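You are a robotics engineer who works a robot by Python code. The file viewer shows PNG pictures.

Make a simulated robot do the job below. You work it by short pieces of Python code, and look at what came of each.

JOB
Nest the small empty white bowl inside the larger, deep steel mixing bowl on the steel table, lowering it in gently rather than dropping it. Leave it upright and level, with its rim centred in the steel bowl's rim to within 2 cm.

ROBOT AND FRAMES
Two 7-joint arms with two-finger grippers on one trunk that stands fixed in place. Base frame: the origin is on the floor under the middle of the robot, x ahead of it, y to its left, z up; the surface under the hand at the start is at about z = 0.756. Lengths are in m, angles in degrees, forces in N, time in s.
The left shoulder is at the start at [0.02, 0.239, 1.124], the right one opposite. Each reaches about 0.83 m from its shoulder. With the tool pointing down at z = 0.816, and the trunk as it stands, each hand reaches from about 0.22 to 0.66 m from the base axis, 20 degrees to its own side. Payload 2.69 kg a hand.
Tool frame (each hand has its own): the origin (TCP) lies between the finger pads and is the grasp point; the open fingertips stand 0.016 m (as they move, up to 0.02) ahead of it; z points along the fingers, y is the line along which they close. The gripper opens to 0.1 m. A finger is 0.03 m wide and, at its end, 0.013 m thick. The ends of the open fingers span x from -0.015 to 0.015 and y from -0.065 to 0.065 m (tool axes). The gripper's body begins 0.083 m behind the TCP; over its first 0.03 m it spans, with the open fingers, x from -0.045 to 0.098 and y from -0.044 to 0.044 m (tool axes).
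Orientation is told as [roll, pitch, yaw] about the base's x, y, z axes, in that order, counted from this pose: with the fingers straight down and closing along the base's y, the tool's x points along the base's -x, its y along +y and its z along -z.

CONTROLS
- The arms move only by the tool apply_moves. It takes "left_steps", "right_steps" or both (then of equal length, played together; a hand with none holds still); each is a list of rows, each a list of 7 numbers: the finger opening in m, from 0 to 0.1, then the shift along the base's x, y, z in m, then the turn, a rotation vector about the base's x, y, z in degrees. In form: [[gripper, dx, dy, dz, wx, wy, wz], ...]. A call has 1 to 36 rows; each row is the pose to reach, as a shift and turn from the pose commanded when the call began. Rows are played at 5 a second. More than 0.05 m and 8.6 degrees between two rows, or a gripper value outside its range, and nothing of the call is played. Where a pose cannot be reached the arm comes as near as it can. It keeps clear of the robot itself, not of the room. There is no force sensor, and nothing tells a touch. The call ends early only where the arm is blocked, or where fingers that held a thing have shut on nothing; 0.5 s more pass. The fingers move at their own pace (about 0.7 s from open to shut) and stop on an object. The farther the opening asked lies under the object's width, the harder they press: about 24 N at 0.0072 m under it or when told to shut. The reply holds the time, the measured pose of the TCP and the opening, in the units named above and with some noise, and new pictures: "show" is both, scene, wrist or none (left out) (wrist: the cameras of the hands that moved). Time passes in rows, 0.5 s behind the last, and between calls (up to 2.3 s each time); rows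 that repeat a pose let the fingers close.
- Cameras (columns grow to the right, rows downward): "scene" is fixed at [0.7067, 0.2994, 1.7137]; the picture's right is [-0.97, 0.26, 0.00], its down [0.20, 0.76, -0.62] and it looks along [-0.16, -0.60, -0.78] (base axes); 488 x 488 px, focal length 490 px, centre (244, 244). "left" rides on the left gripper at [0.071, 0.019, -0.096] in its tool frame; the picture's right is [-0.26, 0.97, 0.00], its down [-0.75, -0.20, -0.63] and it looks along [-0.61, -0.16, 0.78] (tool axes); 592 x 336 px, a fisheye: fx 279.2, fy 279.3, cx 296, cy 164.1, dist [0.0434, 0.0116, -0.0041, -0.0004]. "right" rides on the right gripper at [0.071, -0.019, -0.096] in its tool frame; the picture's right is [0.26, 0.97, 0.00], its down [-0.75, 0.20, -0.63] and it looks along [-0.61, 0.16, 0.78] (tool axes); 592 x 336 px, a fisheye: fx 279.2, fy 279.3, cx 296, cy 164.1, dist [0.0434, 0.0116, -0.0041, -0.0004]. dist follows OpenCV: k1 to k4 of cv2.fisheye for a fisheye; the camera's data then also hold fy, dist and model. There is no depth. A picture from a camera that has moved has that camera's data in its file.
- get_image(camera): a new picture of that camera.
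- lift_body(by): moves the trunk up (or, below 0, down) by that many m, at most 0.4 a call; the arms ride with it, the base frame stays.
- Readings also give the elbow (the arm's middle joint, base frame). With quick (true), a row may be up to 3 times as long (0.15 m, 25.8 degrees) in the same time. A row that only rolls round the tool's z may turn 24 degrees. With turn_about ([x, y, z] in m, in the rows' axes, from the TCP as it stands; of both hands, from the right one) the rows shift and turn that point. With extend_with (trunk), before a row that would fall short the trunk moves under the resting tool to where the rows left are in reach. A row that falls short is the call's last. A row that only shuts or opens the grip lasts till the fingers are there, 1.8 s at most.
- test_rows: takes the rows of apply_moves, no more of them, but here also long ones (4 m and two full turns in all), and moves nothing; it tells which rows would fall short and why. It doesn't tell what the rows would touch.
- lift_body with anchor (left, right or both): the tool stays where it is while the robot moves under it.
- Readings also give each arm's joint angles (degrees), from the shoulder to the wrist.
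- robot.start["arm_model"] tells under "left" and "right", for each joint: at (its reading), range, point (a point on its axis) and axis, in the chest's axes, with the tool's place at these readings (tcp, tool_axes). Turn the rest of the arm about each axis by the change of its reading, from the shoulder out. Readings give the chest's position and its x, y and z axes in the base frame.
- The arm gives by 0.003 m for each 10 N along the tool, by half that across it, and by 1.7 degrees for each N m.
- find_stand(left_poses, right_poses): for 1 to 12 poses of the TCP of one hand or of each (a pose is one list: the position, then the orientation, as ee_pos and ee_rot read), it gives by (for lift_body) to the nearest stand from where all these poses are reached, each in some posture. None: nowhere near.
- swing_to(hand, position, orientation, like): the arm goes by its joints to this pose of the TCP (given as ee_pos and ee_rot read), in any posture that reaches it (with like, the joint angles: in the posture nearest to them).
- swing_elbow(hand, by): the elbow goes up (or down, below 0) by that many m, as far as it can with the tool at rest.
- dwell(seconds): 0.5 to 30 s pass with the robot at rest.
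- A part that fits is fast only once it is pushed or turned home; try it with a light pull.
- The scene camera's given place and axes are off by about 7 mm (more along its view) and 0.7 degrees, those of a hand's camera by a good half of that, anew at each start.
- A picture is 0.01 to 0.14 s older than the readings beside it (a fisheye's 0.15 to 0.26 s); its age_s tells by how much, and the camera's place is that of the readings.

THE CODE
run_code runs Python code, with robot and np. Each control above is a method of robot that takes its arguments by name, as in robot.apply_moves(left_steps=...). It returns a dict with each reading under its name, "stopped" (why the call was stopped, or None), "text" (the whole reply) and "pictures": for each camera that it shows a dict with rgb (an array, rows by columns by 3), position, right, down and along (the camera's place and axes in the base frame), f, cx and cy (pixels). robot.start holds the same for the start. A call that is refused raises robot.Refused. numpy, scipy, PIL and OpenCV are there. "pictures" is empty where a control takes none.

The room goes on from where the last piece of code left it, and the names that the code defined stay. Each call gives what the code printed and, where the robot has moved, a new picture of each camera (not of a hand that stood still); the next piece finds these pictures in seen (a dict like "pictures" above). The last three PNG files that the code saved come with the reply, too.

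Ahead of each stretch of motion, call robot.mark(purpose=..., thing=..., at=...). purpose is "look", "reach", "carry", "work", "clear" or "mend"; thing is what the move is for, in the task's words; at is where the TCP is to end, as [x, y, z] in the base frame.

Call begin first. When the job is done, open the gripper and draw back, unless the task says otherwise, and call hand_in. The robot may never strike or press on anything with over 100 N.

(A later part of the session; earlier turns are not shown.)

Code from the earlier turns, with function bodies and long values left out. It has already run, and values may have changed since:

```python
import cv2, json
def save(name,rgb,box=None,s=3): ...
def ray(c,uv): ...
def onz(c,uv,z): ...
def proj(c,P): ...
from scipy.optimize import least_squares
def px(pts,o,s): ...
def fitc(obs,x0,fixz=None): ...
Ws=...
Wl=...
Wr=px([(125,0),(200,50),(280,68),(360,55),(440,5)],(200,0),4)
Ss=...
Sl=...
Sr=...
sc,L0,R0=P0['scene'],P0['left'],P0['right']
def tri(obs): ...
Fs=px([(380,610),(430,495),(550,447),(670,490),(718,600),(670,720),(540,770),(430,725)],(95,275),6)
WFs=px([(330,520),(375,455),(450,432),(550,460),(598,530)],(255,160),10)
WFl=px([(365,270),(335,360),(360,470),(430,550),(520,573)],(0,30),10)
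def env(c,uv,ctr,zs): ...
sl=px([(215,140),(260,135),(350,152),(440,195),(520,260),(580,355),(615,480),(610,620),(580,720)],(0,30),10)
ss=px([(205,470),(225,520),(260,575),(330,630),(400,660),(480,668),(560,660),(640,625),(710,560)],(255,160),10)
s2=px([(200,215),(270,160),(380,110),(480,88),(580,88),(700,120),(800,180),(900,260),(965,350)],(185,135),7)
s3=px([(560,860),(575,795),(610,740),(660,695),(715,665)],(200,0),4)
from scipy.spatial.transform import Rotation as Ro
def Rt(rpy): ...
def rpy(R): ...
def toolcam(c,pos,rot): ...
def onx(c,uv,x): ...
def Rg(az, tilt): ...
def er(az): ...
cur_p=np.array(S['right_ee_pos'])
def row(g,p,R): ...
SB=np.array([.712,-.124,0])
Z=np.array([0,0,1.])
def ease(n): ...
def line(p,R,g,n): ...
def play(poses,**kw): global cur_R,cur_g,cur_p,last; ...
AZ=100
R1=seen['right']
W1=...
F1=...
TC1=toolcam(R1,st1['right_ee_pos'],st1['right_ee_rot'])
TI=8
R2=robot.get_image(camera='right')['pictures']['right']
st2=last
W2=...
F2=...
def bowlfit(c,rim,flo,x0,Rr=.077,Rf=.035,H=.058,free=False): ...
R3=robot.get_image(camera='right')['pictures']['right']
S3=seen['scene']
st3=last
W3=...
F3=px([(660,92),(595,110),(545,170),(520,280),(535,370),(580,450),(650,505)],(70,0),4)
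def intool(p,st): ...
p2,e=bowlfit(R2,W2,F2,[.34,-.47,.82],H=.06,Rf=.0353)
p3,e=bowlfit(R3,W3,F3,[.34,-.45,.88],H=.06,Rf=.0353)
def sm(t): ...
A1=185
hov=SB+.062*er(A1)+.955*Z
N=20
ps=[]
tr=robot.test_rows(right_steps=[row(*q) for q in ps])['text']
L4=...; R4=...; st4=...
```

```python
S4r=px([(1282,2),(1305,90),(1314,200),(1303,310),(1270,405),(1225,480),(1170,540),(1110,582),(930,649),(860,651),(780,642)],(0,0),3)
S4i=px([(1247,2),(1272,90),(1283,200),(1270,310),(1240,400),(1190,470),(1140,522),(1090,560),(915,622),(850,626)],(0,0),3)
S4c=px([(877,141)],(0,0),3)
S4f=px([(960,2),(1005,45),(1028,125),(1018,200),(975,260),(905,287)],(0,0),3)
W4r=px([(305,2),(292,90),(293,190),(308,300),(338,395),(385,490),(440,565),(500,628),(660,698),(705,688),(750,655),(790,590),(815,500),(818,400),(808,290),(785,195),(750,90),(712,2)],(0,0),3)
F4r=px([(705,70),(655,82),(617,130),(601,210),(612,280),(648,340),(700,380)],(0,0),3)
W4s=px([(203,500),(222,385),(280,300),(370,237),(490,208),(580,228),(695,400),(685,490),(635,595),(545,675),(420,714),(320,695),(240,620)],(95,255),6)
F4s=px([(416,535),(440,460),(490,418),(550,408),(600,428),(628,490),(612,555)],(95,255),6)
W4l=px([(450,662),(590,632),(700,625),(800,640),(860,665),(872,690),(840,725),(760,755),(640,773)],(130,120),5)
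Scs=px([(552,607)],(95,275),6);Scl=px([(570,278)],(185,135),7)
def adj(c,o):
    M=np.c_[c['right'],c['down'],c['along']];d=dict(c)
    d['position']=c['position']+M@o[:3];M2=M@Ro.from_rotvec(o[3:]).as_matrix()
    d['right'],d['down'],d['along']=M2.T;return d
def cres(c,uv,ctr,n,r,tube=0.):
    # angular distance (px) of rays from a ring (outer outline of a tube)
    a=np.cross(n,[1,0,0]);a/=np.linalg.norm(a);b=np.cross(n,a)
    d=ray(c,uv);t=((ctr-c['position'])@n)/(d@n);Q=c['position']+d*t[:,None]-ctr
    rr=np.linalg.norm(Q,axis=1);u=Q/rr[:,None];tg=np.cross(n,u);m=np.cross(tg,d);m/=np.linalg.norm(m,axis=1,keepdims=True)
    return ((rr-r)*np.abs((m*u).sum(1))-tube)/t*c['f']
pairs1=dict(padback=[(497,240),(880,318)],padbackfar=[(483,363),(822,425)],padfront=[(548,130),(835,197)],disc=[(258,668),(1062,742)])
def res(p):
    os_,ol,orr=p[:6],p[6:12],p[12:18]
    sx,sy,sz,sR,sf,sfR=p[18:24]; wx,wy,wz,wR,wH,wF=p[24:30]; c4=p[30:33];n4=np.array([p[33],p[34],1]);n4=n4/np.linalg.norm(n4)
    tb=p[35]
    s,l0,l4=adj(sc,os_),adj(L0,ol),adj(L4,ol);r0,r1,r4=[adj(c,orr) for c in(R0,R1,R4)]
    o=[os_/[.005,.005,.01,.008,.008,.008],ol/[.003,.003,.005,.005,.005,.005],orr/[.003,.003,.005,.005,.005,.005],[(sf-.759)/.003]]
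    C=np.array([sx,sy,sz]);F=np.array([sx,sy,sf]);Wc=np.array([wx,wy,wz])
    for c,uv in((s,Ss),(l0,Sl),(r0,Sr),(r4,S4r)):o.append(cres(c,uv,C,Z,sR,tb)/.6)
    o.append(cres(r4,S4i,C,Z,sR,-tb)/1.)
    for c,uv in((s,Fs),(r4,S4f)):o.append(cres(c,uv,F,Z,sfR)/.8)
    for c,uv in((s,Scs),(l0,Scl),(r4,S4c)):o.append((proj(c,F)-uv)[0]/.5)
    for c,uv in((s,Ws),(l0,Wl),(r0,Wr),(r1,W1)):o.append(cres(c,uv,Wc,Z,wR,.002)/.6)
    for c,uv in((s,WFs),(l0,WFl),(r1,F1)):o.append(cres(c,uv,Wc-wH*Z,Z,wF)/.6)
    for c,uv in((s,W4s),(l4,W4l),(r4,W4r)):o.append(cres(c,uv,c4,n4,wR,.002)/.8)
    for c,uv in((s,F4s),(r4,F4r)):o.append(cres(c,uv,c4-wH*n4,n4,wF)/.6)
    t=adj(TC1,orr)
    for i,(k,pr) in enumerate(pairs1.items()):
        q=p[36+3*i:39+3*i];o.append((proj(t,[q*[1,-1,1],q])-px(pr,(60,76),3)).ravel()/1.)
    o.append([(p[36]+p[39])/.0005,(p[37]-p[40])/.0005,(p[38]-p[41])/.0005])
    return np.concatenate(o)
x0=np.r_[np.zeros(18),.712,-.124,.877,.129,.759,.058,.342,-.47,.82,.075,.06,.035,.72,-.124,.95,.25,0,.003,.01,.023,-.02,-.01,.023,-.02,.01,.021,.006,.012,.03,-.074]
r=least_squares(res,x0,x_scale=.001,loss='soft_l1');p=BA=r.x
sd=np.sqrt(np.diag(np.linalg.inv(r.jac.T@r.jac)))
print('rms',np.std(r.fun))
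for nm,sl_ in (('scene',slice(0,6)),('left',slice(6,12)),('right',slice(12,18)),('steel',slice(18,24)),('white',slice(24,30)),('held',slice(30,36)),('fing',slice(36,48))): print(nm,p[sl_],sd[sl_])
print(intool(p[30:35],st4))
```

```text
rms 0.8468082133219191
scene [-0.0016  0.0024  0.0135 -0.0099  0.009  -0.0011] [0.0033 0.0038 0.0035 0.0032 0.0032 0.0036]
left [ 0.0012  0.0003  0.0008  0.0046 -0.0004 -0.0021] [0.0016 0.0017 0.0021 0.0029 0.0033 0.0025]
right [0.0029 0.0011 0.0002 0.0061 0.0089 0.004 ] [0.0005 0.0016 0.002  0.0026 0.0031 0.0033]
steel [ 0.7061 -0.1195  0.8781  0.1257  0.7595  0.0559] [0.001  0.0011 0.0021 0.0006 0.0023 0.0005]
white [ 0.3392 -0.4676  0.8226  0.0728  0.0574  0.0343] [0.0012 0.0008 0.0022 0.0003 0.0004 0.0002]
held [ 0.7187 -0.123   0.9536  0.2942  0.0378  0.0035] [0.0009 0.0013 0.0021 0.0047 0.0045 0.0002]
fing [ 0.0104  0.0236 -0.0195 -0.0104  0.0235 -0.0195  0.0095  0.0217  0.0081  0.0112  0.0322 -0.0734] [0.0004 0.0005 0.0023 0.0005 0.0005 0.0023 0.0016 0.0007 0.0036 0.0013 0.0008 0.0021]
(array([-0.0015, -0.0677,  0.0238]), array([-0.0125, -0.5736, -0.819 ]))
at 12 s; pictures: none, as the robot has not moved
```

```python
OS,OL,OR=BA[:6],BA[6:12],BA[12:18]
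SB=np.array([BA[18],BA[19],0])
zs=np.arange(.756,.88,.01)
s4=px([(405,248),(470,195),(560,152),(640,137),(740,143),(820,185),(900,250),(962,335)],(130,120),5)
print(np.c_[zs,env(adj(L0,OL),s2,SB[:2],zs),env(adj(L4,OL),s4,SB[:2],zs),env(adj(R0,OR),s3,SB[:2],zs)])
# white profile from the held views
c4=BA[30:33];n4=np.r_[BA[33:35],1];n4/=np.linalg.norm(n4)
def env2(c,uv,hs):
    d=ray(c,uv);out=[]
    for h in hs:
        ctr=c4-h*n4;t=((ctr-c['position'])@n4)/(d@n4);out.append(np.linalg.norm(c['position']+d*t[:,None]-ctr,axis=1).min())
    return np.array(out)
hs=np.arange(0,.07,.005)
print(np.c_[hs,env2(adj(L4,OL),px([(858,650),(840,605),(810,565),(770,530),(730,508)],(130,120),5),hs),env2(adj(R4,OR),px([(800,5),(850,90),(882,190),(893,300),(885,400),(860,485),(820,565)],(0,0),3),hs),env(adj(L0,OL),sl,BA[24:26],BA[26]-hs),env(adj(sc,OS),ss,BA[24:26],BA[26]-hs)])
d=ray(adj(L4,OL),px([(562,492),(600,480),(650,478),(700,487),(722,500)],(130,120),5));cc=adj(L4,OL)['position']
for h in(.064,.0666,.069):
    ctr=c4-h*n4;t=((ctr-cc)@n4)/(d@n4);print('foot',h,np.linalg.norm(cc+d*t[:,None]-ctr,axis=1))
T4=adj(toolcam(R4,st4['right_ee_pos'],st4['right_ee_rot']),OR)
for x in(.006,.009,.012):
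    print(x,'outerR',onx(T4,px([(945,351),(985,375),(1015,440),(1060,520),(1110,600),(1160,685),(1205,775),(1275,845),(1320,920)],(0,0),3),x)[:,1:].round(4).tolist())
    print(x,'outerL',onx(T4,px([(780,328),(740,358),(690,415),(640,470),(560,570),(480,665),(400,718),(305,800),(322,865)],(0,0),3),x)[:,1:].round(4).tolist())
for x in(.011,.018,.022):print('body',x,onx(T4,px([(310,958),(260,960),(215,980),(190,1005)],(0,0),3),x)[:,1:].round(4).tolist())
```

```text
[[0.756  0.0672 0.0704 0.0609]
 [0.766  0.0744 0.0772 0.07  ]
 [0.776  0.0816 0.084  0.0791]
 [0.786  0.0882 0.0908 0.0882]
 [0.796  0.0943 0.0968 0.0968]
 [0.806  0.0998 0.1029 0.1051]
 [0.816  0.1056 0.1073 0.1119]
 [0.826  0.1117 0.1119 0.1164]
 [0.836  0.116  0.1147 0.1186]
 [0.846  0.1192 0.118  0.1206]
 [0.856  0.1226 0.1219 0.1236]
 [0.866  0.1265 0.1257 0.1277]
 [0.876  0.131  0.1301 0.1327]]
[[0.     0.0816 0.0779 0.0784 0.0766]
 [0.005  0.0762 0.0755 0.0758 0.0741]
 [0.01   0.0736 0.0735 0.0737 0.0717]
 [0.015  0.074  0.0719 0.072  0.0695]
 [0.02   0.0728 0.0704 0.07   0.0676]
 [0.025  0.0699 0.0682 0.0681 0.066 ]
 [0.03   0.0695 0.0657 0.0653 0.0646]
 [0.035  0.0649 0.0624 0.062  0.0622]
 [0.04   0.0618 0.0592 0.0592 0.0595]
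 [0.045  0.0582 0.0558 0.0544 0.0553]
 [0.05   0.0529 0.0523 0.0498 0.0511]
 [0.055  0.0469 0.0488 0.0444 0.0469]
 [0.06   0.0408 0.0454 0.039  0.0427]
 [0.065  0.037  0.0419 0.0336 0.0386]
 [0.07   0.0362 0.0384 0.0282 0.0344]]
foot 0.064 [0.0362 0.0389 0.0393 0.0391 0.0378]
foot 0.0666 [0.032  0.0337 0.0342 0.0353 0.0356]
foot 0.069 [0.0284 0.029  0.0295 0.0322 0.0342]
0.006 outerR [[0.0135, 0.0297], [0.0201, 0.0247], [0.0229, 0.0069], [0.0271, -0.0103], [0.0315, -0.0244], [0.0352, -0.0373], [0.0378, -0.0494], [0.0444, -0.0578], [0.0474, -0.0666]]
0.006 outerL [[-0.0144, 0.0245], [-0.0193, 0.0127], [-0.0237, -0.0043], [-0.0274, -0.0175], [-0.0318, -0.0359], [-0.0357, -0.0496], [-0.0408, -0.0571], [-0.0457, -0.067], [-0.0421, -0.0719]]
0.009 outerR [[0.0121, 0.0238], [0.0185, 0.019], [0.0212, 0.0021], [0.0252, -0.0143], [0.0293, -0.0277], [0.0329, -0.04], [0.0354, -0.0515], [0.0417, -0.0595], [0.0445, -0.0679]]
0.009 outerL [[-0.0145, 0.0189], [-0.0191, 0.0076], [-0.0233, -0.0086], [-0.0268, -0.0211], [-0.031, -0.0387], [-0.0348, -0.0518], [-0.0396, -0.0589], [-0.0442, -0.0683], [-0.0408, -0.073]]
0.012 outerR [[0.0108, 0.0179], [0.0168, 0.0134], [0.0194, -0.0027], [0.0232, -0.0183], [0.0271, -0.031], [0.0305, -0.0427], [0.0329, -0.0537], [0.0389, -0.0613], [0.0415, -0.0692]]
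0.012 outerL [[-0.0145, 0.0133], [-0.0189, 0.0025], [-0.0228, -0.0129], [-0.0262, -0.0248], [-0.0302, -0.0414], [-0.0338, -0.0539], [-0.0383, -0.0607], [-0.0428, -0.0696], [-0.0395, -0.0741]]
body 0.011 [[-0.0383, -0.0805], [-0.0417, -0.0817], [-0.0443, -0.0841], [-0.0453, -0.0863]]
body 0.018 [[-0.0355, -0.0822], [-0.0385, -0.0833], [-0.0408, -0.0854], [-0.0417, -0.0873]]
body 0.022 [[-0.0339, -0.0832], [-0.0367, -0.0842], [-0.0388, -0.0861], [-0.0396, -0.0879]]
at 12 s; pictures: none, as the robot has not moved
```

```python
def wfit(obs_rim,obs_floor,x0):
    def res(p):
        n=np.r_[p[3:5],1];n/=np.linalg.norm(n)
        return np.concatenate([cres(c,uv,p[:3],n,BA[27],.002) for c,uv in obs_rim]+[cres(c,uv,p[:3]-BA[28]*n,n,BA[29]) for c,uv in obs_floor])
    r=least_squares(res,list(x0)+[0,0],x_scale=.001);return r.x,np.std(r.fun)
p2,e=wfit([(adj(R2,OR),W2)],[(adj(R2,OR),F2)],[.34,-.47,.82]);print(p2,e,intool(p2,st2))
p4,e=wfit([(adj(R4,OR),W4r)],[(adj(R4,OR),F4r)],[.72,-.12,.95]);print(p4,e,intool(p4,st4))
def dens(P):
    P=np.array(P);return np.concatenate([np.linspace(a,b,20) for a,b in zip(P[:-1],P[1:])])
steel=dens([(0.056,0.7595),(0.066,0.766),(0.076,0.776),(0.085,0.786),(0.092,0.796),(0.098,0.806),(0.104,0.816),(0.109,0.826),(0.112,0.836),(0.116,0.846),(0.119,0.856),(0.121,0.866),(0.122,0.878),(.1232,.8806),(0.1257,0.8816),(.129,.879)])
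steel2=np.r_[steel,steel*[-1,1]]
fing=dens([(0.011,0.018),(0.017,0.013),(0.020,-0.002),(0.0245,-0.016),(0.029,-0.028),(0.033,-0.040),(0.0417,-0.0595),(0.0445,-0.068),(0.041,-0.075)])
body=dens([(0.041,-0.075),(0.044,-0.083),(0.044,-0.113)])
wp=dens([(0.0748,-.002),(0.0748,0),(0.072,0.01),(0.069,0.02),(0.065,0.03),(0.059,0.04),(0.050,0.05),(0.039,0.06),(0.035,0.062),(0.034,0.0666)]);wp=np.r_[wp,wp*[-1,1]]
def T2(th):
    a=np.radians(th);return np.array([[np.cos(a),-np.sin(a)],[-np.sin(a),-np.cos(a)]])
from scipy.spatial.distance import cdist
cH,aH=np.array([-.0677,.0238]),35.
c2_,n2_=intool(p2,st2);cL,aL=c2_[1:],np.degrees(np.arctan2(-n2_[1],-n2_[2]))
def rot(a):a=np.radians(a);return np.array([[np.cos(a),np.sin(a)],[-np.sin(a),np.cos(a)]])
icr=np.linalg.solve(np.eye(2)-rot(aH-aL),cH-rot(aH-aL)@cL);print('aL',aL,'icr',icr)
def state(th,phi,off,lift=0,icr=icr):
    Mb=T2(-phi);ctr=np.array([-.034-off,.7595+lift])-Mb@[-.034,.0666]
    ct=icr+rot(th+phi-aH)@(cH-icr)
    tcp=ctr-T2(th)@ct
    return tcp,cdist(wp@Mb.T+ctr,steel2).min(),cdist(np.r_[fing,body]@T2(th).T+tcp,steel).min(),cdist(fing[:40]@T2(th).T+tcp,steel).min()
for th,phi,off in((19,16,.003),(17,18,.003),(16,19,.003),(15,20,.003),(14,15,.003),(11,10,.004),(9,5,.004),(7,0,.005),(5,0,.005)):
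    print(th,phi,off,state(th,phi,off),state(th,phi,off,icr=np.array([0,.011]))[0])
```

```text
[ 0.339  -0.4695  0.8229 -0.007  -0.0377] 0.8243702491549937 (array([ 0.0011, -0.0705, -0.0016]), array([ 0.0135, -0.1866, -0.9823]))
[ 0.7188 -0.1227  0.9533  0.2906  0.0362] 0.5536239318262454 (array([-0.0018, -0.0677,  0.0242]), array([-0.0113, -0.5708, -0.821 ]))
aL 10.756978166040804 icr [-0.0101  0.0045]
19 16 0.003 (array([0.0491, 0.8334]), np.float64(0.00613137134503191), np.float64(0.010062439971538238), np.float64(0.03665452621865413)) [0.0491 0.8334]
17 18 0.003 (array([0.0465, 0.8363]), np.float64(0.0035739135510482974), np.float64(0.01626290965858056), np.float64(0.040160749501197086)) [0.0465 0.8363]
16 19 0.003 (array([0.0451, 0.8378]), np.float64(0.002277223029899053), np.float64(0.019495244991270054), np.float64(0.041918949401680686)) [0.0451 0.8378]
15 20 0.003 (array([0.0437, 0.8392]), np.float64(0.000995251967483099), np.float64(0.022787896005331966), np.float64(0.0436920388211849)) [0.0437 0.8392]
14 15 0.003 (array([0.0502, 0.833 ]), np.float64(0.006937041564002933), np.float64(0.015363794004734074), np.float64(0.034803838569743444)) [0.0493 0.8322]
11 10 0.004 (array([0.055 , 0.8266]), np.float64(0.009982670621288029), np.float64(0.01223110114086172), np.float64(0.027016555612130306)) [0.0528 0.8248]
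9 5 0.004 (array([0.0603, 0.8196]), np.float64(0.012421682989264477), np.float64(0.007355457375228446), np.float64(0.018533543491436728)) [0.0568 0.8169]
7 0 0.005 (array([0.0638, 0.8121]), np.float64(0.012958185468541442), np.float64(0.005389996250863883), np.float64(0.011201206763614918)) [0.0591 0.8087]
5 0 0.005 (array([0.0637, 0.8125]), np.float64(0.012958185468541442), np.float64(0.007879671399736646), np.float64(0.011402539481186937)) [0.0588 0.8087]
at 12 s; pictures: none, as the robot has not moved
```

```python
from scipy.interpolate import PchipInterpolator
def P3(r,z): return SB+r*er(A1)+.001*er(A1+90)+z*Z+np.array([0,.001,0])
k=[0,2,6,9,12,15]
kp=np.array([cur_p,cur_p+[.001,.0008,-.014],P3(.0485,.875),P3(.046,.846),P3(.046,.835),P3(.050,.8285)])
kt=[19,19,18.6,18.5,18,13.5]
fp,ft=PchipInterpolator(k,kp),PchipInterpolator(k,kt)
ps=[(0.,fp(i),Rg(A1,float(ft(i)))) for i in range(1,16)]
tr=robot.test_rows(right_steps=[row(*q) for q in ps]+[row(0,P3(.062,.812),Rg(A1,6)),row(0,P3(.058,.812),Rg(A1,6))])['text'];print(tr)
if 'every row' in tr:
    robot.mark(purpose='carry',thing='small white bowl',at=list(map(float,P3(.062,.812))))
    play(ps)
    R5=robot.get_image(camera='right')['pictures']['right'];S5=robot.get_image(camera='scene')['pictures']['scene'];L5=robot.get_image(camera='left')['pictures']['left'];st5=last
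    save('a.png',R5['rgb'],(0,0,500,336),3)
    save('b.png',S5['rgb'],(95,255,290,440),6)
    save('c.png',L5['rgb'],(130,120,360,336),5)
```

```text
every row is in reach
clock: 15.4
left_ee_pos: [0.4304, 0.0183, 1.0947]
left_ee_rot: [0.2, 0.1, 0.0]
left_grip_width: 0.0999
left_joint angles: [154.9, -7.4, 32.9, 89.2, -9.1, -65.4, 36.6]
left_elbow: [0.176, 0.1838, 1.402]
right_ee_pos: [0.6557, -0.1247, 0.8308]
right_ee_rot: [-14.2, -0.3, 95.0]
right_grip_width: 0.0058
right_joint angles: [104.9, -1.7, 22.3, 51.9, -31.9, -42.3, -68.5]
right_elbow: [0.3384, -0.2164, 1.1842]
right joints allow a turn about the tool's z of: [260.0, -100.0]
trunk travel left (down, up): [-0.351, 0.339]
chest position: [0.0206, -0.0001, 1.1231]
chest axes: [[0.9999, 0.0, -0.0173], [0.0, 1.0, 0.0], [0.0173, 0.0, 0.9999]]
at 15 s; pictures: scene, right, a.png, b.png, c.png
```

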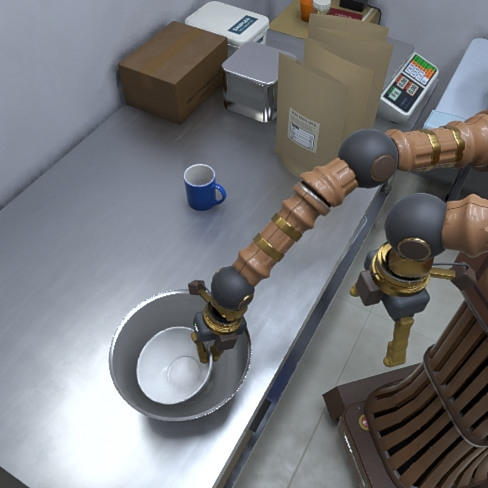

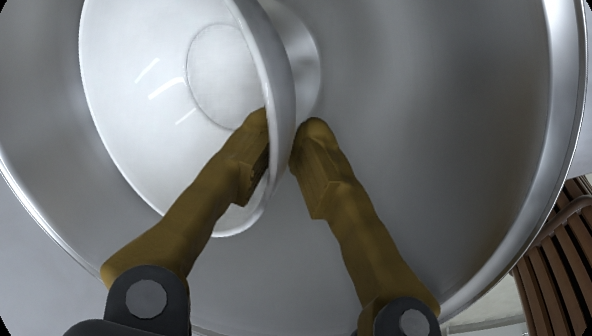

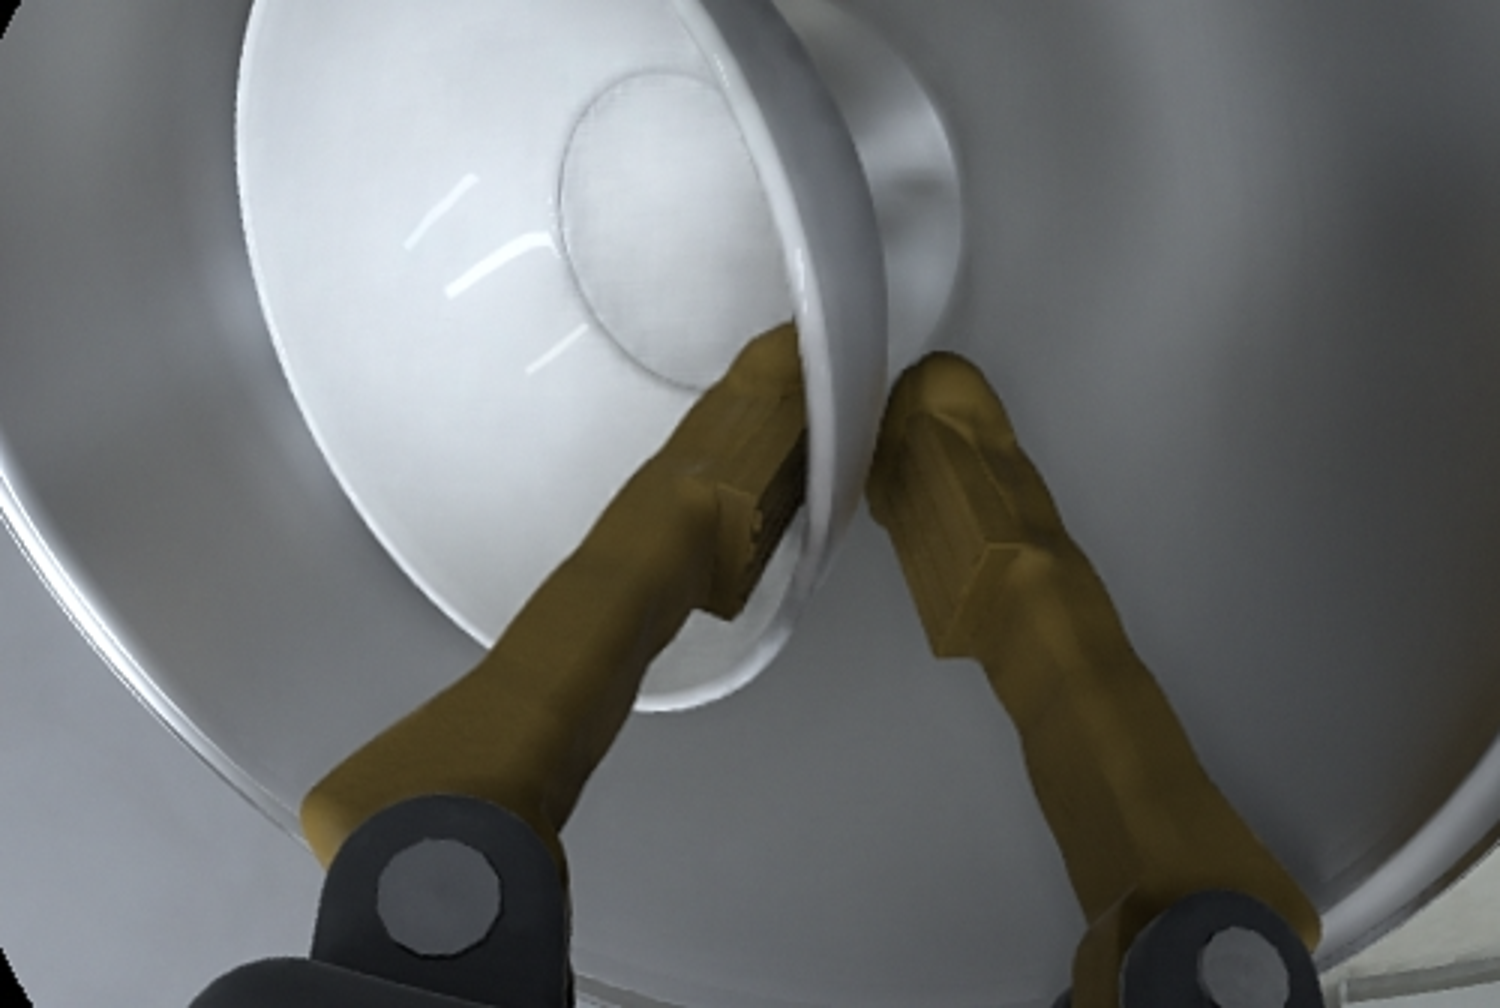

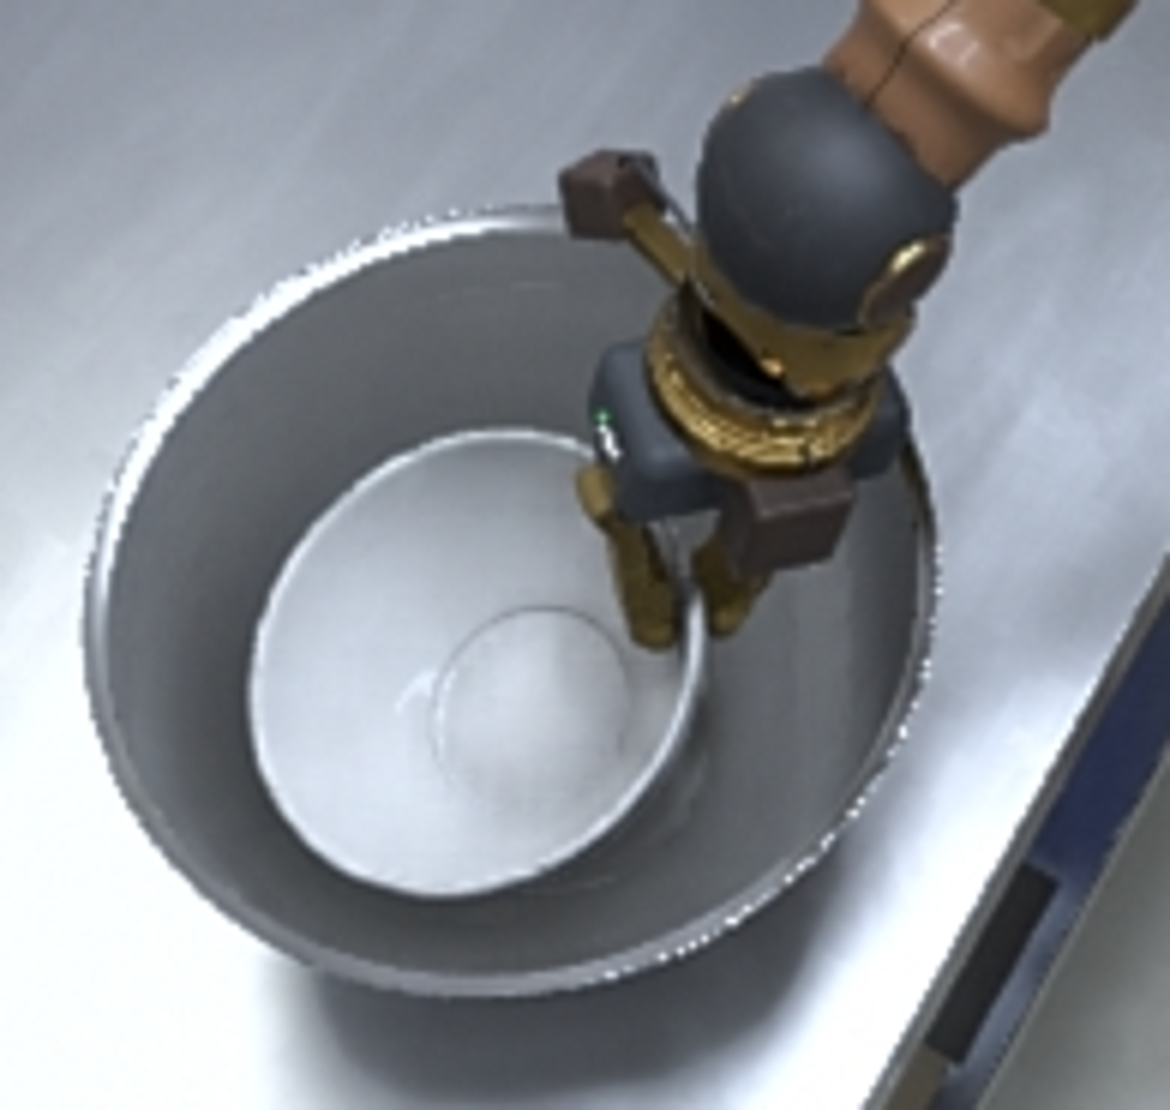

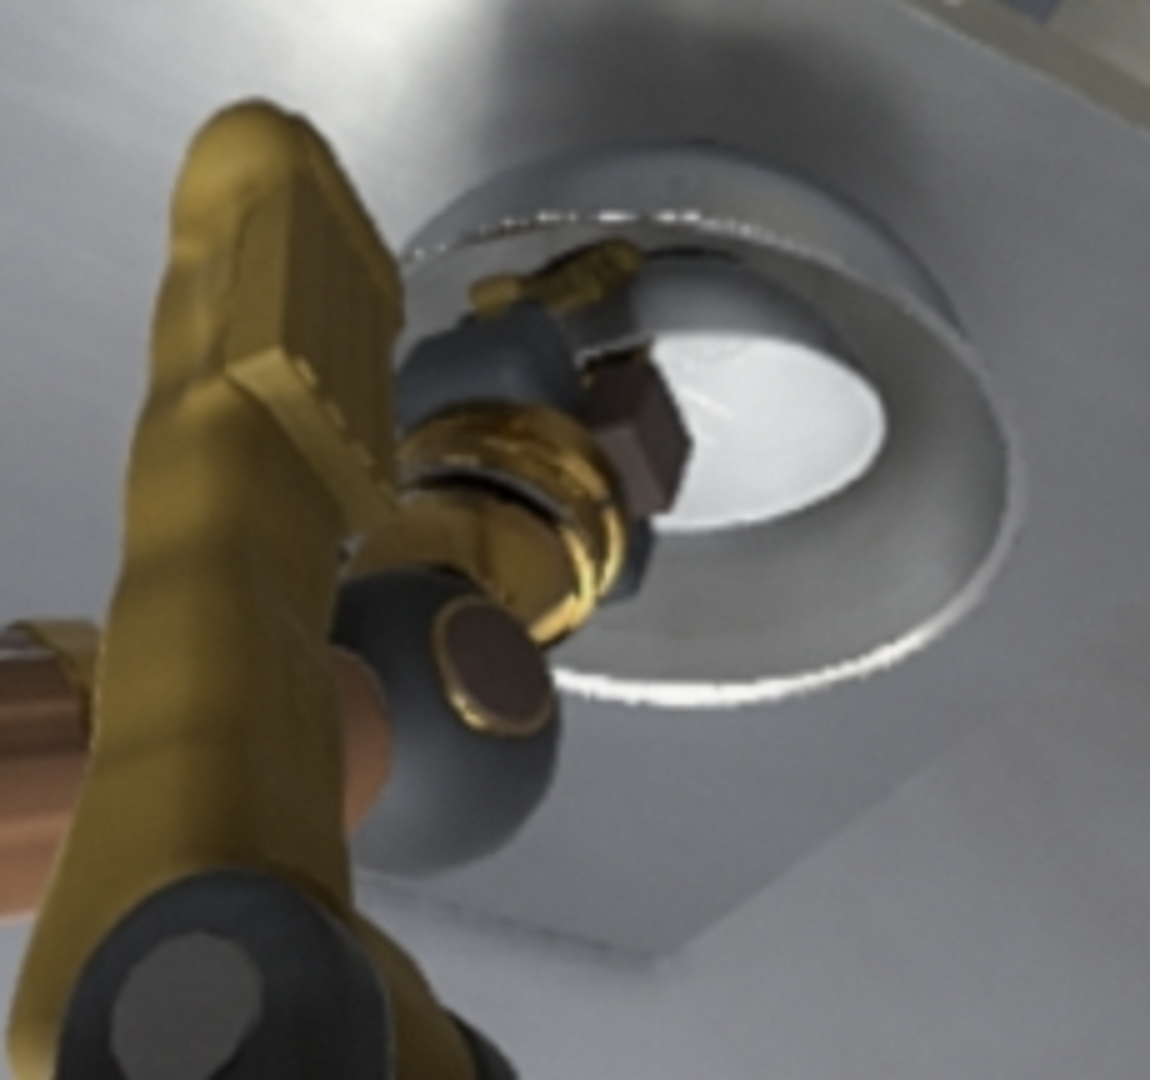

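```python
W5r=px([(250,2),(236,90),(237,190),(255,300),(290,400),(345,497),(410,578),(488,648),(660,713),(710,705),(760,675),(805,610),(830,520),(832,410),(820,300),(795,200),(755,90),(708,2)],(0,0),3)
F5r=px([(705,82),(655,69),(610,88),(572,140),(560,210),(577,285),(620,348),(690,387)],(0,0),3)
p5,e=wfit([(adj(R5,OR),W5r)],[(adj(R5,OR),F5r)],[.72,-.12,.83]);print(p5,e,intool(p5,st5),np.degrees(np.arctan(p5[3:5])))
n=np.r_[p5[3:5],1];n/=np.linalg.norm(n);u=-Z-n*(-Z@n);u/=np.linalg.norm(u)
foot=p5[:3]-.0666*n+.034*u;print('foot',foot,foot-SB,'far rim',p5[:3]+.0748*u-SB)
S5r=px([(0,508),(70,620),(160,725),(290,835),(1335,972),(1420,910),(1498,828)],(0,0),3)
S5r=np.r_[S5r,[[587,80],[578,140]]]
print(least_squares(lambda p:cres(adj(R5,OR),S5r,p,Z,BA[21],BA[35]),[.706,-.12,.878]).x)
S5s=px([(83,620),(123,470),(218,330),(378,235),(540,205),(939,580),(903,740),(818,865),(678,955),(488,997),(328,970),(198,885),(108,760)],(95,255),6)
print(least_squares(lambda p:cres(adj(S5,OS),S5s,np.r_[p,BA[20]],Z,BA[21],BA[35]),[.706,-.12]).x)
print(cur_p)
d=np.dstack([cv2.cvtColor(S5['rgb'],cv2.COLOR_RGB2GRAY)]+[cv2.cvtColor(S3['rgb'],cv2.COLOR_RGB2GRAY)]*2);save('a.png',d,(95,255,290,440),5)
```

```text
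[ 0.7266 -0.1151  0.8317  0.2686  0.0359] 0.613227271524804 (array([-0.0034, -0.0695,  0.0167]), array([-0.017 , -0.4901, -0.8715])) [15.0361  2.0563]
foot [ 0.7419 -0.1131  0.7585] [0.0358 0.0064 0.7585] far rim [0.0921 0.014  0.8121]
[ 0.7055 -0.1183  0.8757]
[ 0.7063 -0.1196]
[ 0.6564 -0.1239  0.8285]
at 15 s; pictures: a.png
```

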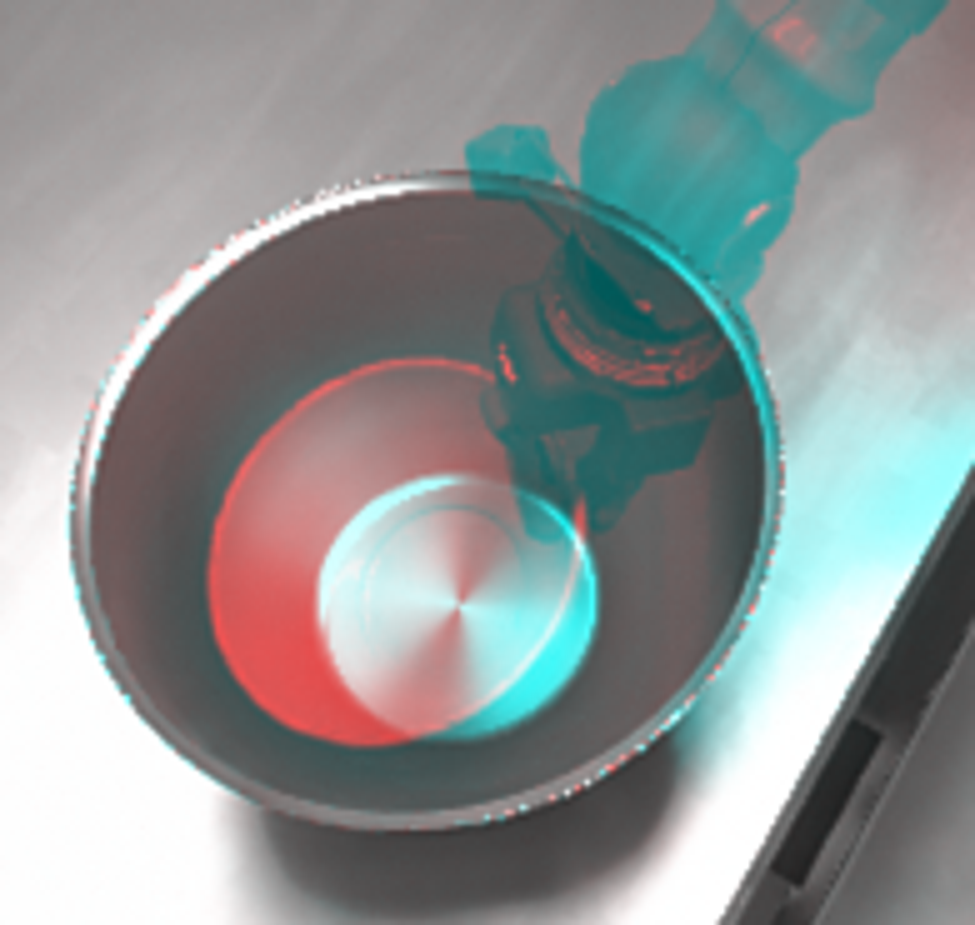

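```python
ic=np.array([.003,.006])
print(state(14.2,15.1,.0025,-.001,ic))
ps=[]
for s in ease(8):
    th=14.2+(7.8-14.2)*s;ph=15.1+(0.5-15.1)*s
    t,a,b,c=state(th,ph,.0025+.0015*s,-.001,ic);print(t,round(a,4),round(b,4),round(c,4))
    ps.append((0.,P3(t[0]-.0008,t[1]-.002*(1-s)-.0005*s)+[0,-.001*s,0],Rg(A1,th-.7)))
robot.mark(purpose='carry',thing='small white bowl',at=list(map(float,ps[-1][1])))
play(ps);print(cur_p)
R6=robot.get_image(camera='right')['pictures']['right'];S6=robot.get_image(camera='scene')['pictures']['scene'];L6=robot.get_image(camera='left')['pictures']['left'];st6=last
save('a.png',R6['rgb'],(0,0,500,336),3)
save('b.png',S6['rgb'],(95,255,290,440),6)
save('c.png',L6['rgb'],(130,120,360,336),5)
```

```text
(array([0.0501, 0.8309]), np.float64(0.006557928094707836), np.float64(0.01429363483959166), np.float64(0.03384212464369823))
[0.0507 0.8299] 0.007 0.0137 0.0327
[0.0523 0.8273] 0.0082 0.0121 0.0299
[0.0544 0.8235] 0.0097 0.0101 0.0259
[0.0566 0.8191] 0.0112 0.0086 0.0214
[0.0586 0.8145] 0.0119 0.0076 0.017
[0.0602 0.8104] 0.0123 0.0068 0.0133
[0.0612 0.8075] 0.0127 0.0063 0.0107
[0.0616 0.8064] 0.0128 0.0062 0.0097
clock: 17.4
left_ee_pos: [0.4302, 0.0179, 1.0948]
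left_ee_rot: [0.2, 0.0, 0.0]
left_grip_width: 0.0999
left_joint angles: [154.9, -7.4, 32.9, 89.2, -9.1, -65.4, 36.6]
left_elbow: [0.176, 0.1838, 1.402]
right_ee_pos: [0.6538, -0.1265, 0.8191]
right_ee_rot: [-9.4, 0.0, 94.3]
right_grip_width: 0.0083
right_joint angles: [99.5, -2.6, 23.8, 41.7, -30.1, -51.4, -72.2]
right_elbow: [0.3404, -0.2135, 1.15]
right joints allow a turn about the tool's z of: [260.0, -100.0]
trunk travel left (down, up): [-0.351, 0.339]
chest position: [0.0188, 0.0007, 1.124]
chest axes: [[0.9999, 0.0, -0.0165], [0.0, 1.0, -0.0002], [0.0165, 0.0002, 0.9999]]
[ 0.6456 -0.1258  0.8059]
at 17 s; pictures: scene, right, a.png, b.png, c.png
```

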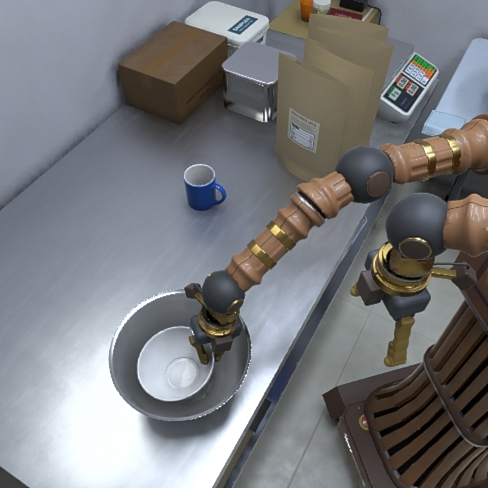

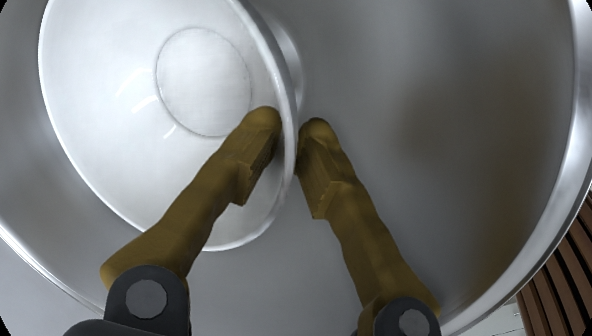

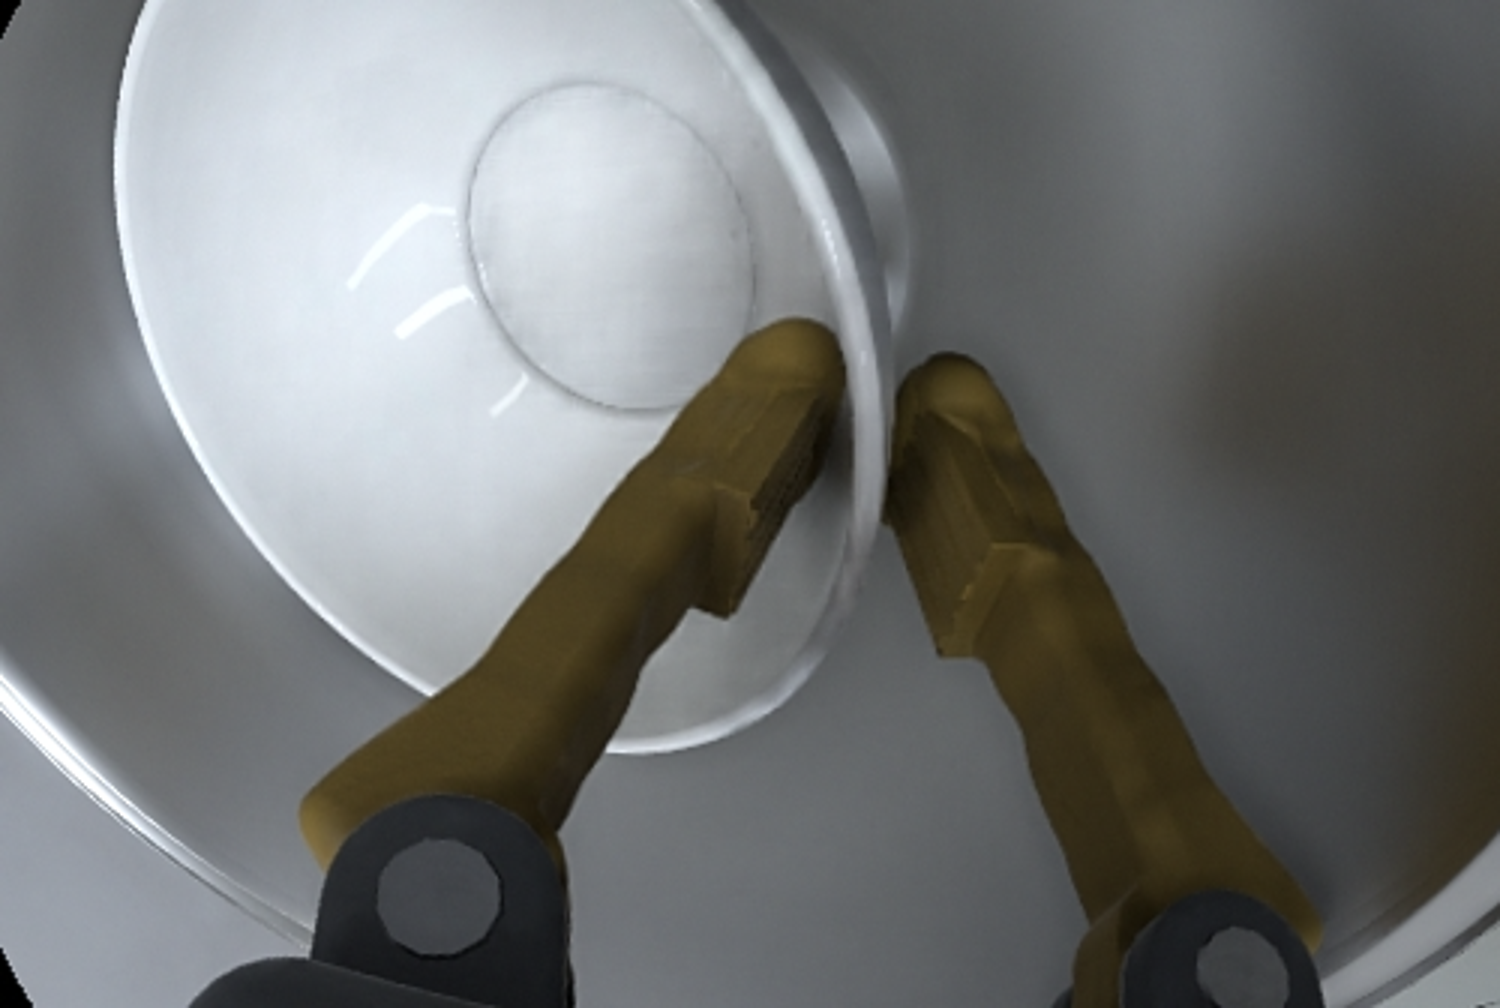

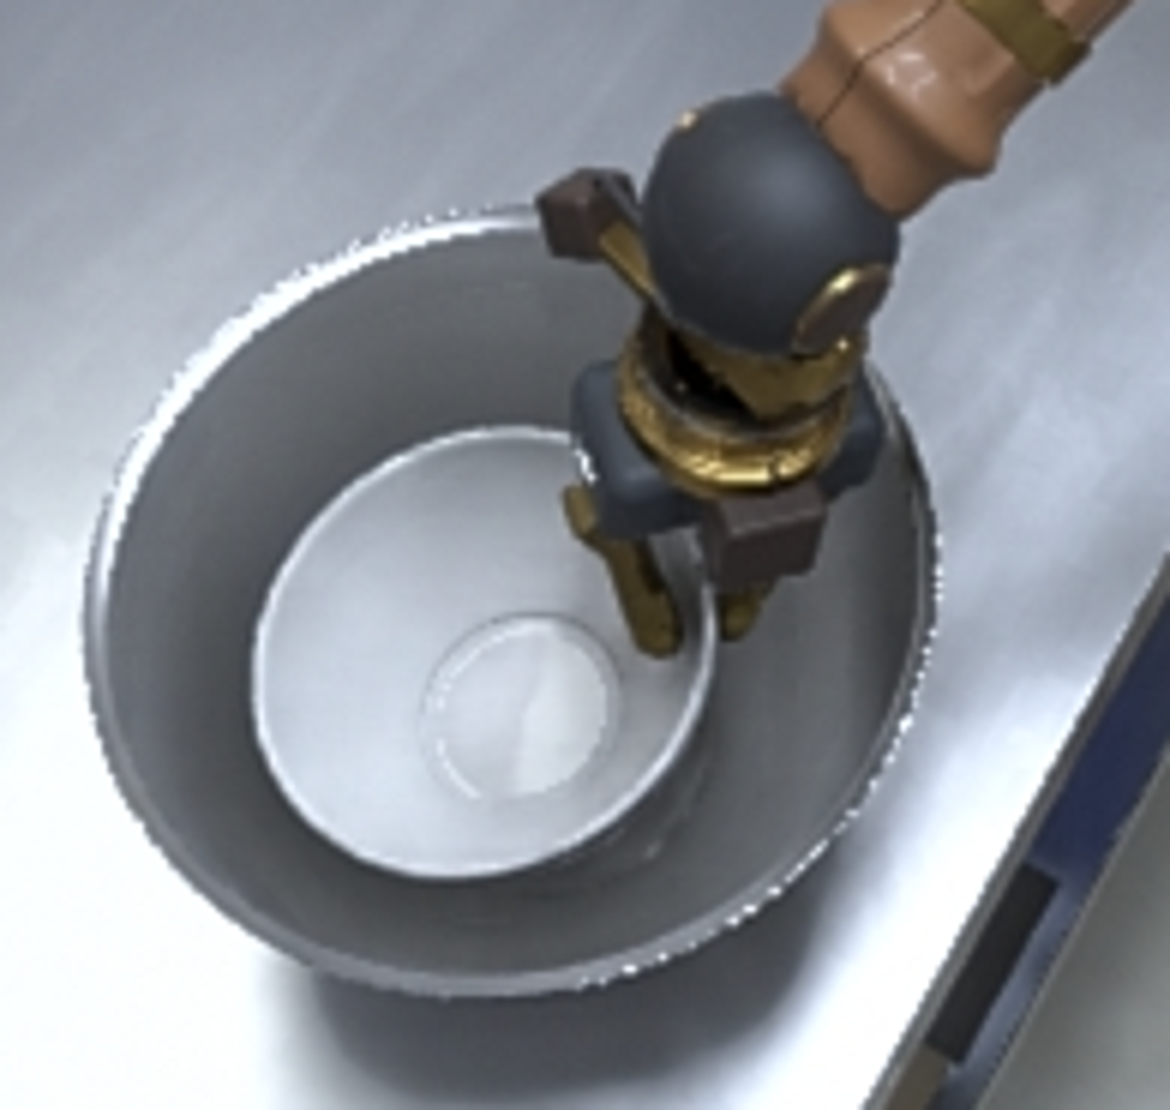

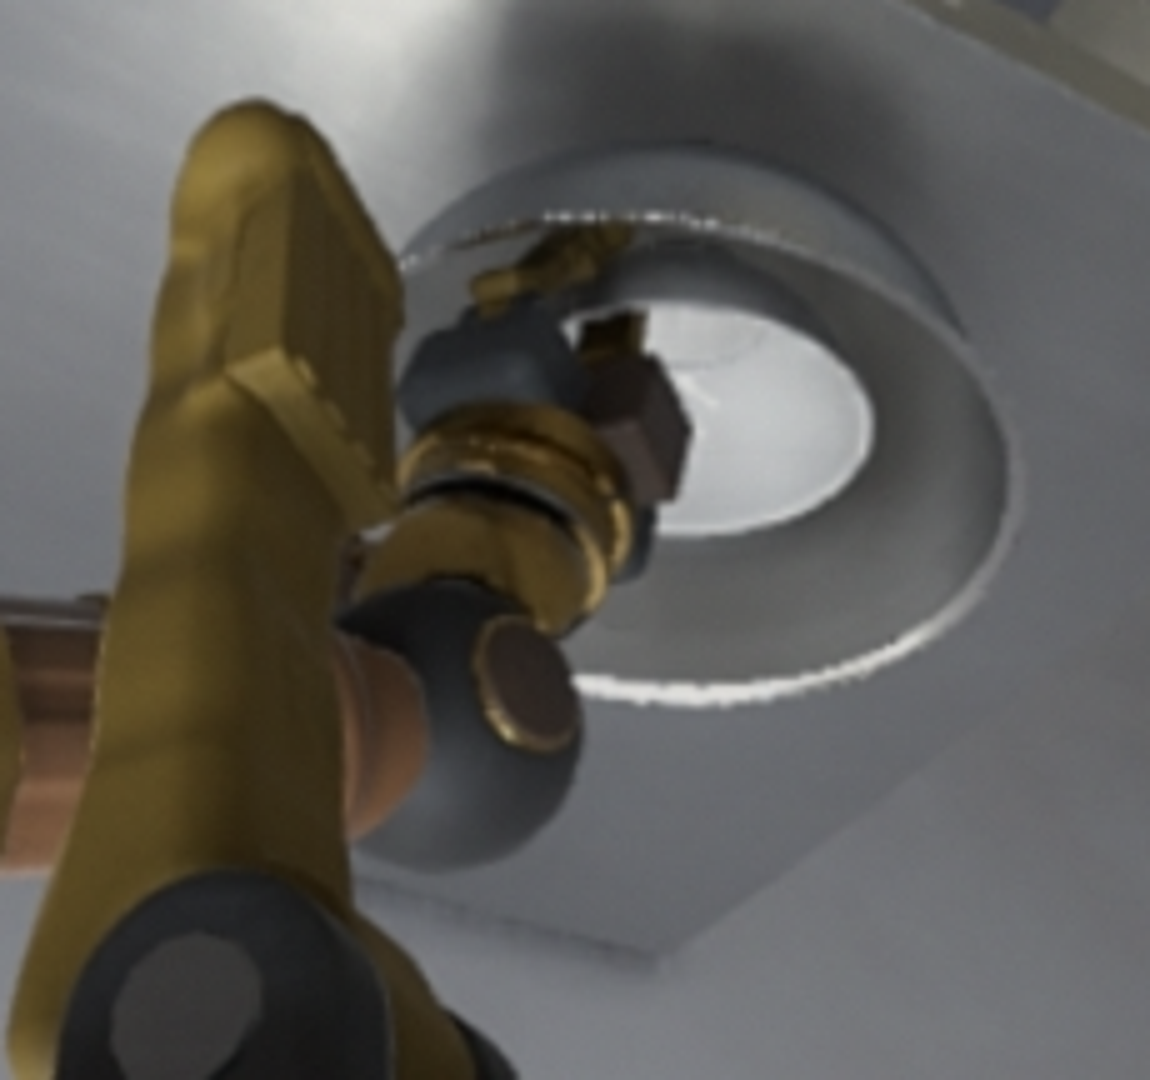

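```python
W6r=px([(142,2),(118,90),(113,190),(130,300),(165,400),(218,495),(295,595),(425,693),(650,754),(720,745),(790,703),(850,620),(883,510),(885,410),(868,300),(835,200),(780,90),(715,2)],(0,0),3)
F6r=px([(470,215),(485,145),(530,97),(590,82),(660,108),(720,180),(752,270),(650,410),(580,398),(520,350),(482,285)],(0,0),3)
W6s=px([(250,680),(270,580),(330,492),(410,442),(500,424),(565,432),(718,630),(695,720),(630,808),(550,860),(450,880),(350,852),(280,780)],(95,255),6)
W6l=px([(580,320),(660,300),(750,308),(830,348),(874,420),(850,480),(790,520),(700,535)],(130,120),5)
for rim in ([(adj(R6,OR),W6r)],[(adj(R6,OR),W6r),(adj(S6,OS),W6s),(adj(L6,OL),W6l)]):
    p6,e=wfit(rim,[(adj(R6,OR),F6r)],[.72,-.12,.83]);print(p6,e,intool(p6,st6),np.degrees(np.arctan(p6[3:5])))
    n=np.r_[p6[3:5],1];n/=np.linalg.norm(n);u=-Z-n*(-Z@n);u/=np.linalg.norm(u)
    foot=p6[:3]-.0666*n;print('foot ctr',foot-SB,'edge',foot+.034*u-SB)
S6r=np.r_[px([(0,708),(90,795),(190,880),(305,950),(1365,1005),(1430,955),(1498,895)],(0,0),3)]
print(cres(adj(R6,OR),S6r,np.r_[BA[18:21]],Z,BA[21],BA[35]))
t=np.array([(np.array(st6['right_ee_pos'])-SB)@er(A1),st6['right_ee_pos'][2]]);print(t,cdist(np.r_[fing,body]@T2(9.4).T+t,steel).min())
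```

```text
[ 0.7218 -0.1195  0.8295  0.1278 -0.0042] 0.7966639949815475 (array([-0.0019, -0.0691,  0.0009]), array([ 0.0136, -0.2865, -0.958 ])) [ 7.2852 -0.2394]
foot ctr [0.0072 0.0003 0.7635] edge [ 0.0409 -0.0008  0.7592]
[ 0.7218 -0.1198  0.8298  0.1309 -0.0032] 0.8268079228374976 (array([-0.0016, -0.0692,  0.0006]), array([ 0.0129, -0.2894, -0.9571])) [ 7.4589 -0.1857]
foot ctr [ 0.0071 -0.      0.7638] edge [ 0.0408 -0.0009  0.7594]
[-2.3441 -2.4421 -1.2049 -2.1108 -2.6566 -5.3466 -7.5022]
[0.0527 0.8191] 0.014302086919126449
at 17 s; pictures: none, as the robot has not moved
```

```python
a=np.array([.6525,-.1255,.8165]);b=P3(.0585,.811)+[0,-.001,0]
ps=[(0.,cur_p+(a-cur_p)*.55,Rg(A1,7.9)),(0.,a,Rg(A1,8.5))]
for s,g in zip((.05,.15,.35,.6,.85,1.),(.0125,.0125,.0125,.0125,.016,.016)):
    ps.append((g,a+(b-a)*s,Rg(A1,8.5-.5*s)))
robot.mark(purpose='carry',thing='small white bowl',at=list(map(float,b)))
play(ps);print(cur_p)
R7=robot.get_image(camera='right')['pictures']['right'];S7=robot.get_image(camera='scene')['pictures']['scene'];L7=robot.get_image(camera='left')['pictures']['left'];st7=last
save('a.png',R7['rgb'],(0,0,500,336),3)
save('b.png',S7['rgb'],(95,255,290,440),6)
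save('c.png',L7['rgb'],(130,120,360,336),5)
```

```text
clock: 19.4
left_ee_pos: [0.4313, 0.0171, 1.0949]
left_ee_rot: [0.2, 0.1, 0.0]
left_grip_width: 0.0999
left_joint angles: [154.9, -7.4, 32.9, 89.2, -9.1, -65.4, 36.6]
left_elbow: [0.176, 0.1838, 1.402]
right_ee_pos: [0.6464, -0.1269, 0.811]
right_ee_rot: [-7.7, -0.1, 94.9]
right_grip_width: 0.0155
right_joint angles: [99.4, -2.5, 23.8, 42.9, -29.9, -51.8, -72.5]
right_elbow: [0.3429, -0.2137, 1.1498]
right joints allow a turn about the tool's z of: [260.0, -100.0]
trunk travel left (down, up): [-0.351, 0.339]
chest position: [0.0192, 0.0004, 1.124]
chest axes: [[0.9999, 0.0, -0.0173], [0.0, 1.0, 0.0], [0.0173, 0.0, 0.9999]]
[ 0.6479 -0.1256  0.811 ]
at 19 s; pictures: scene, right, a.png, b.png, c.png
```

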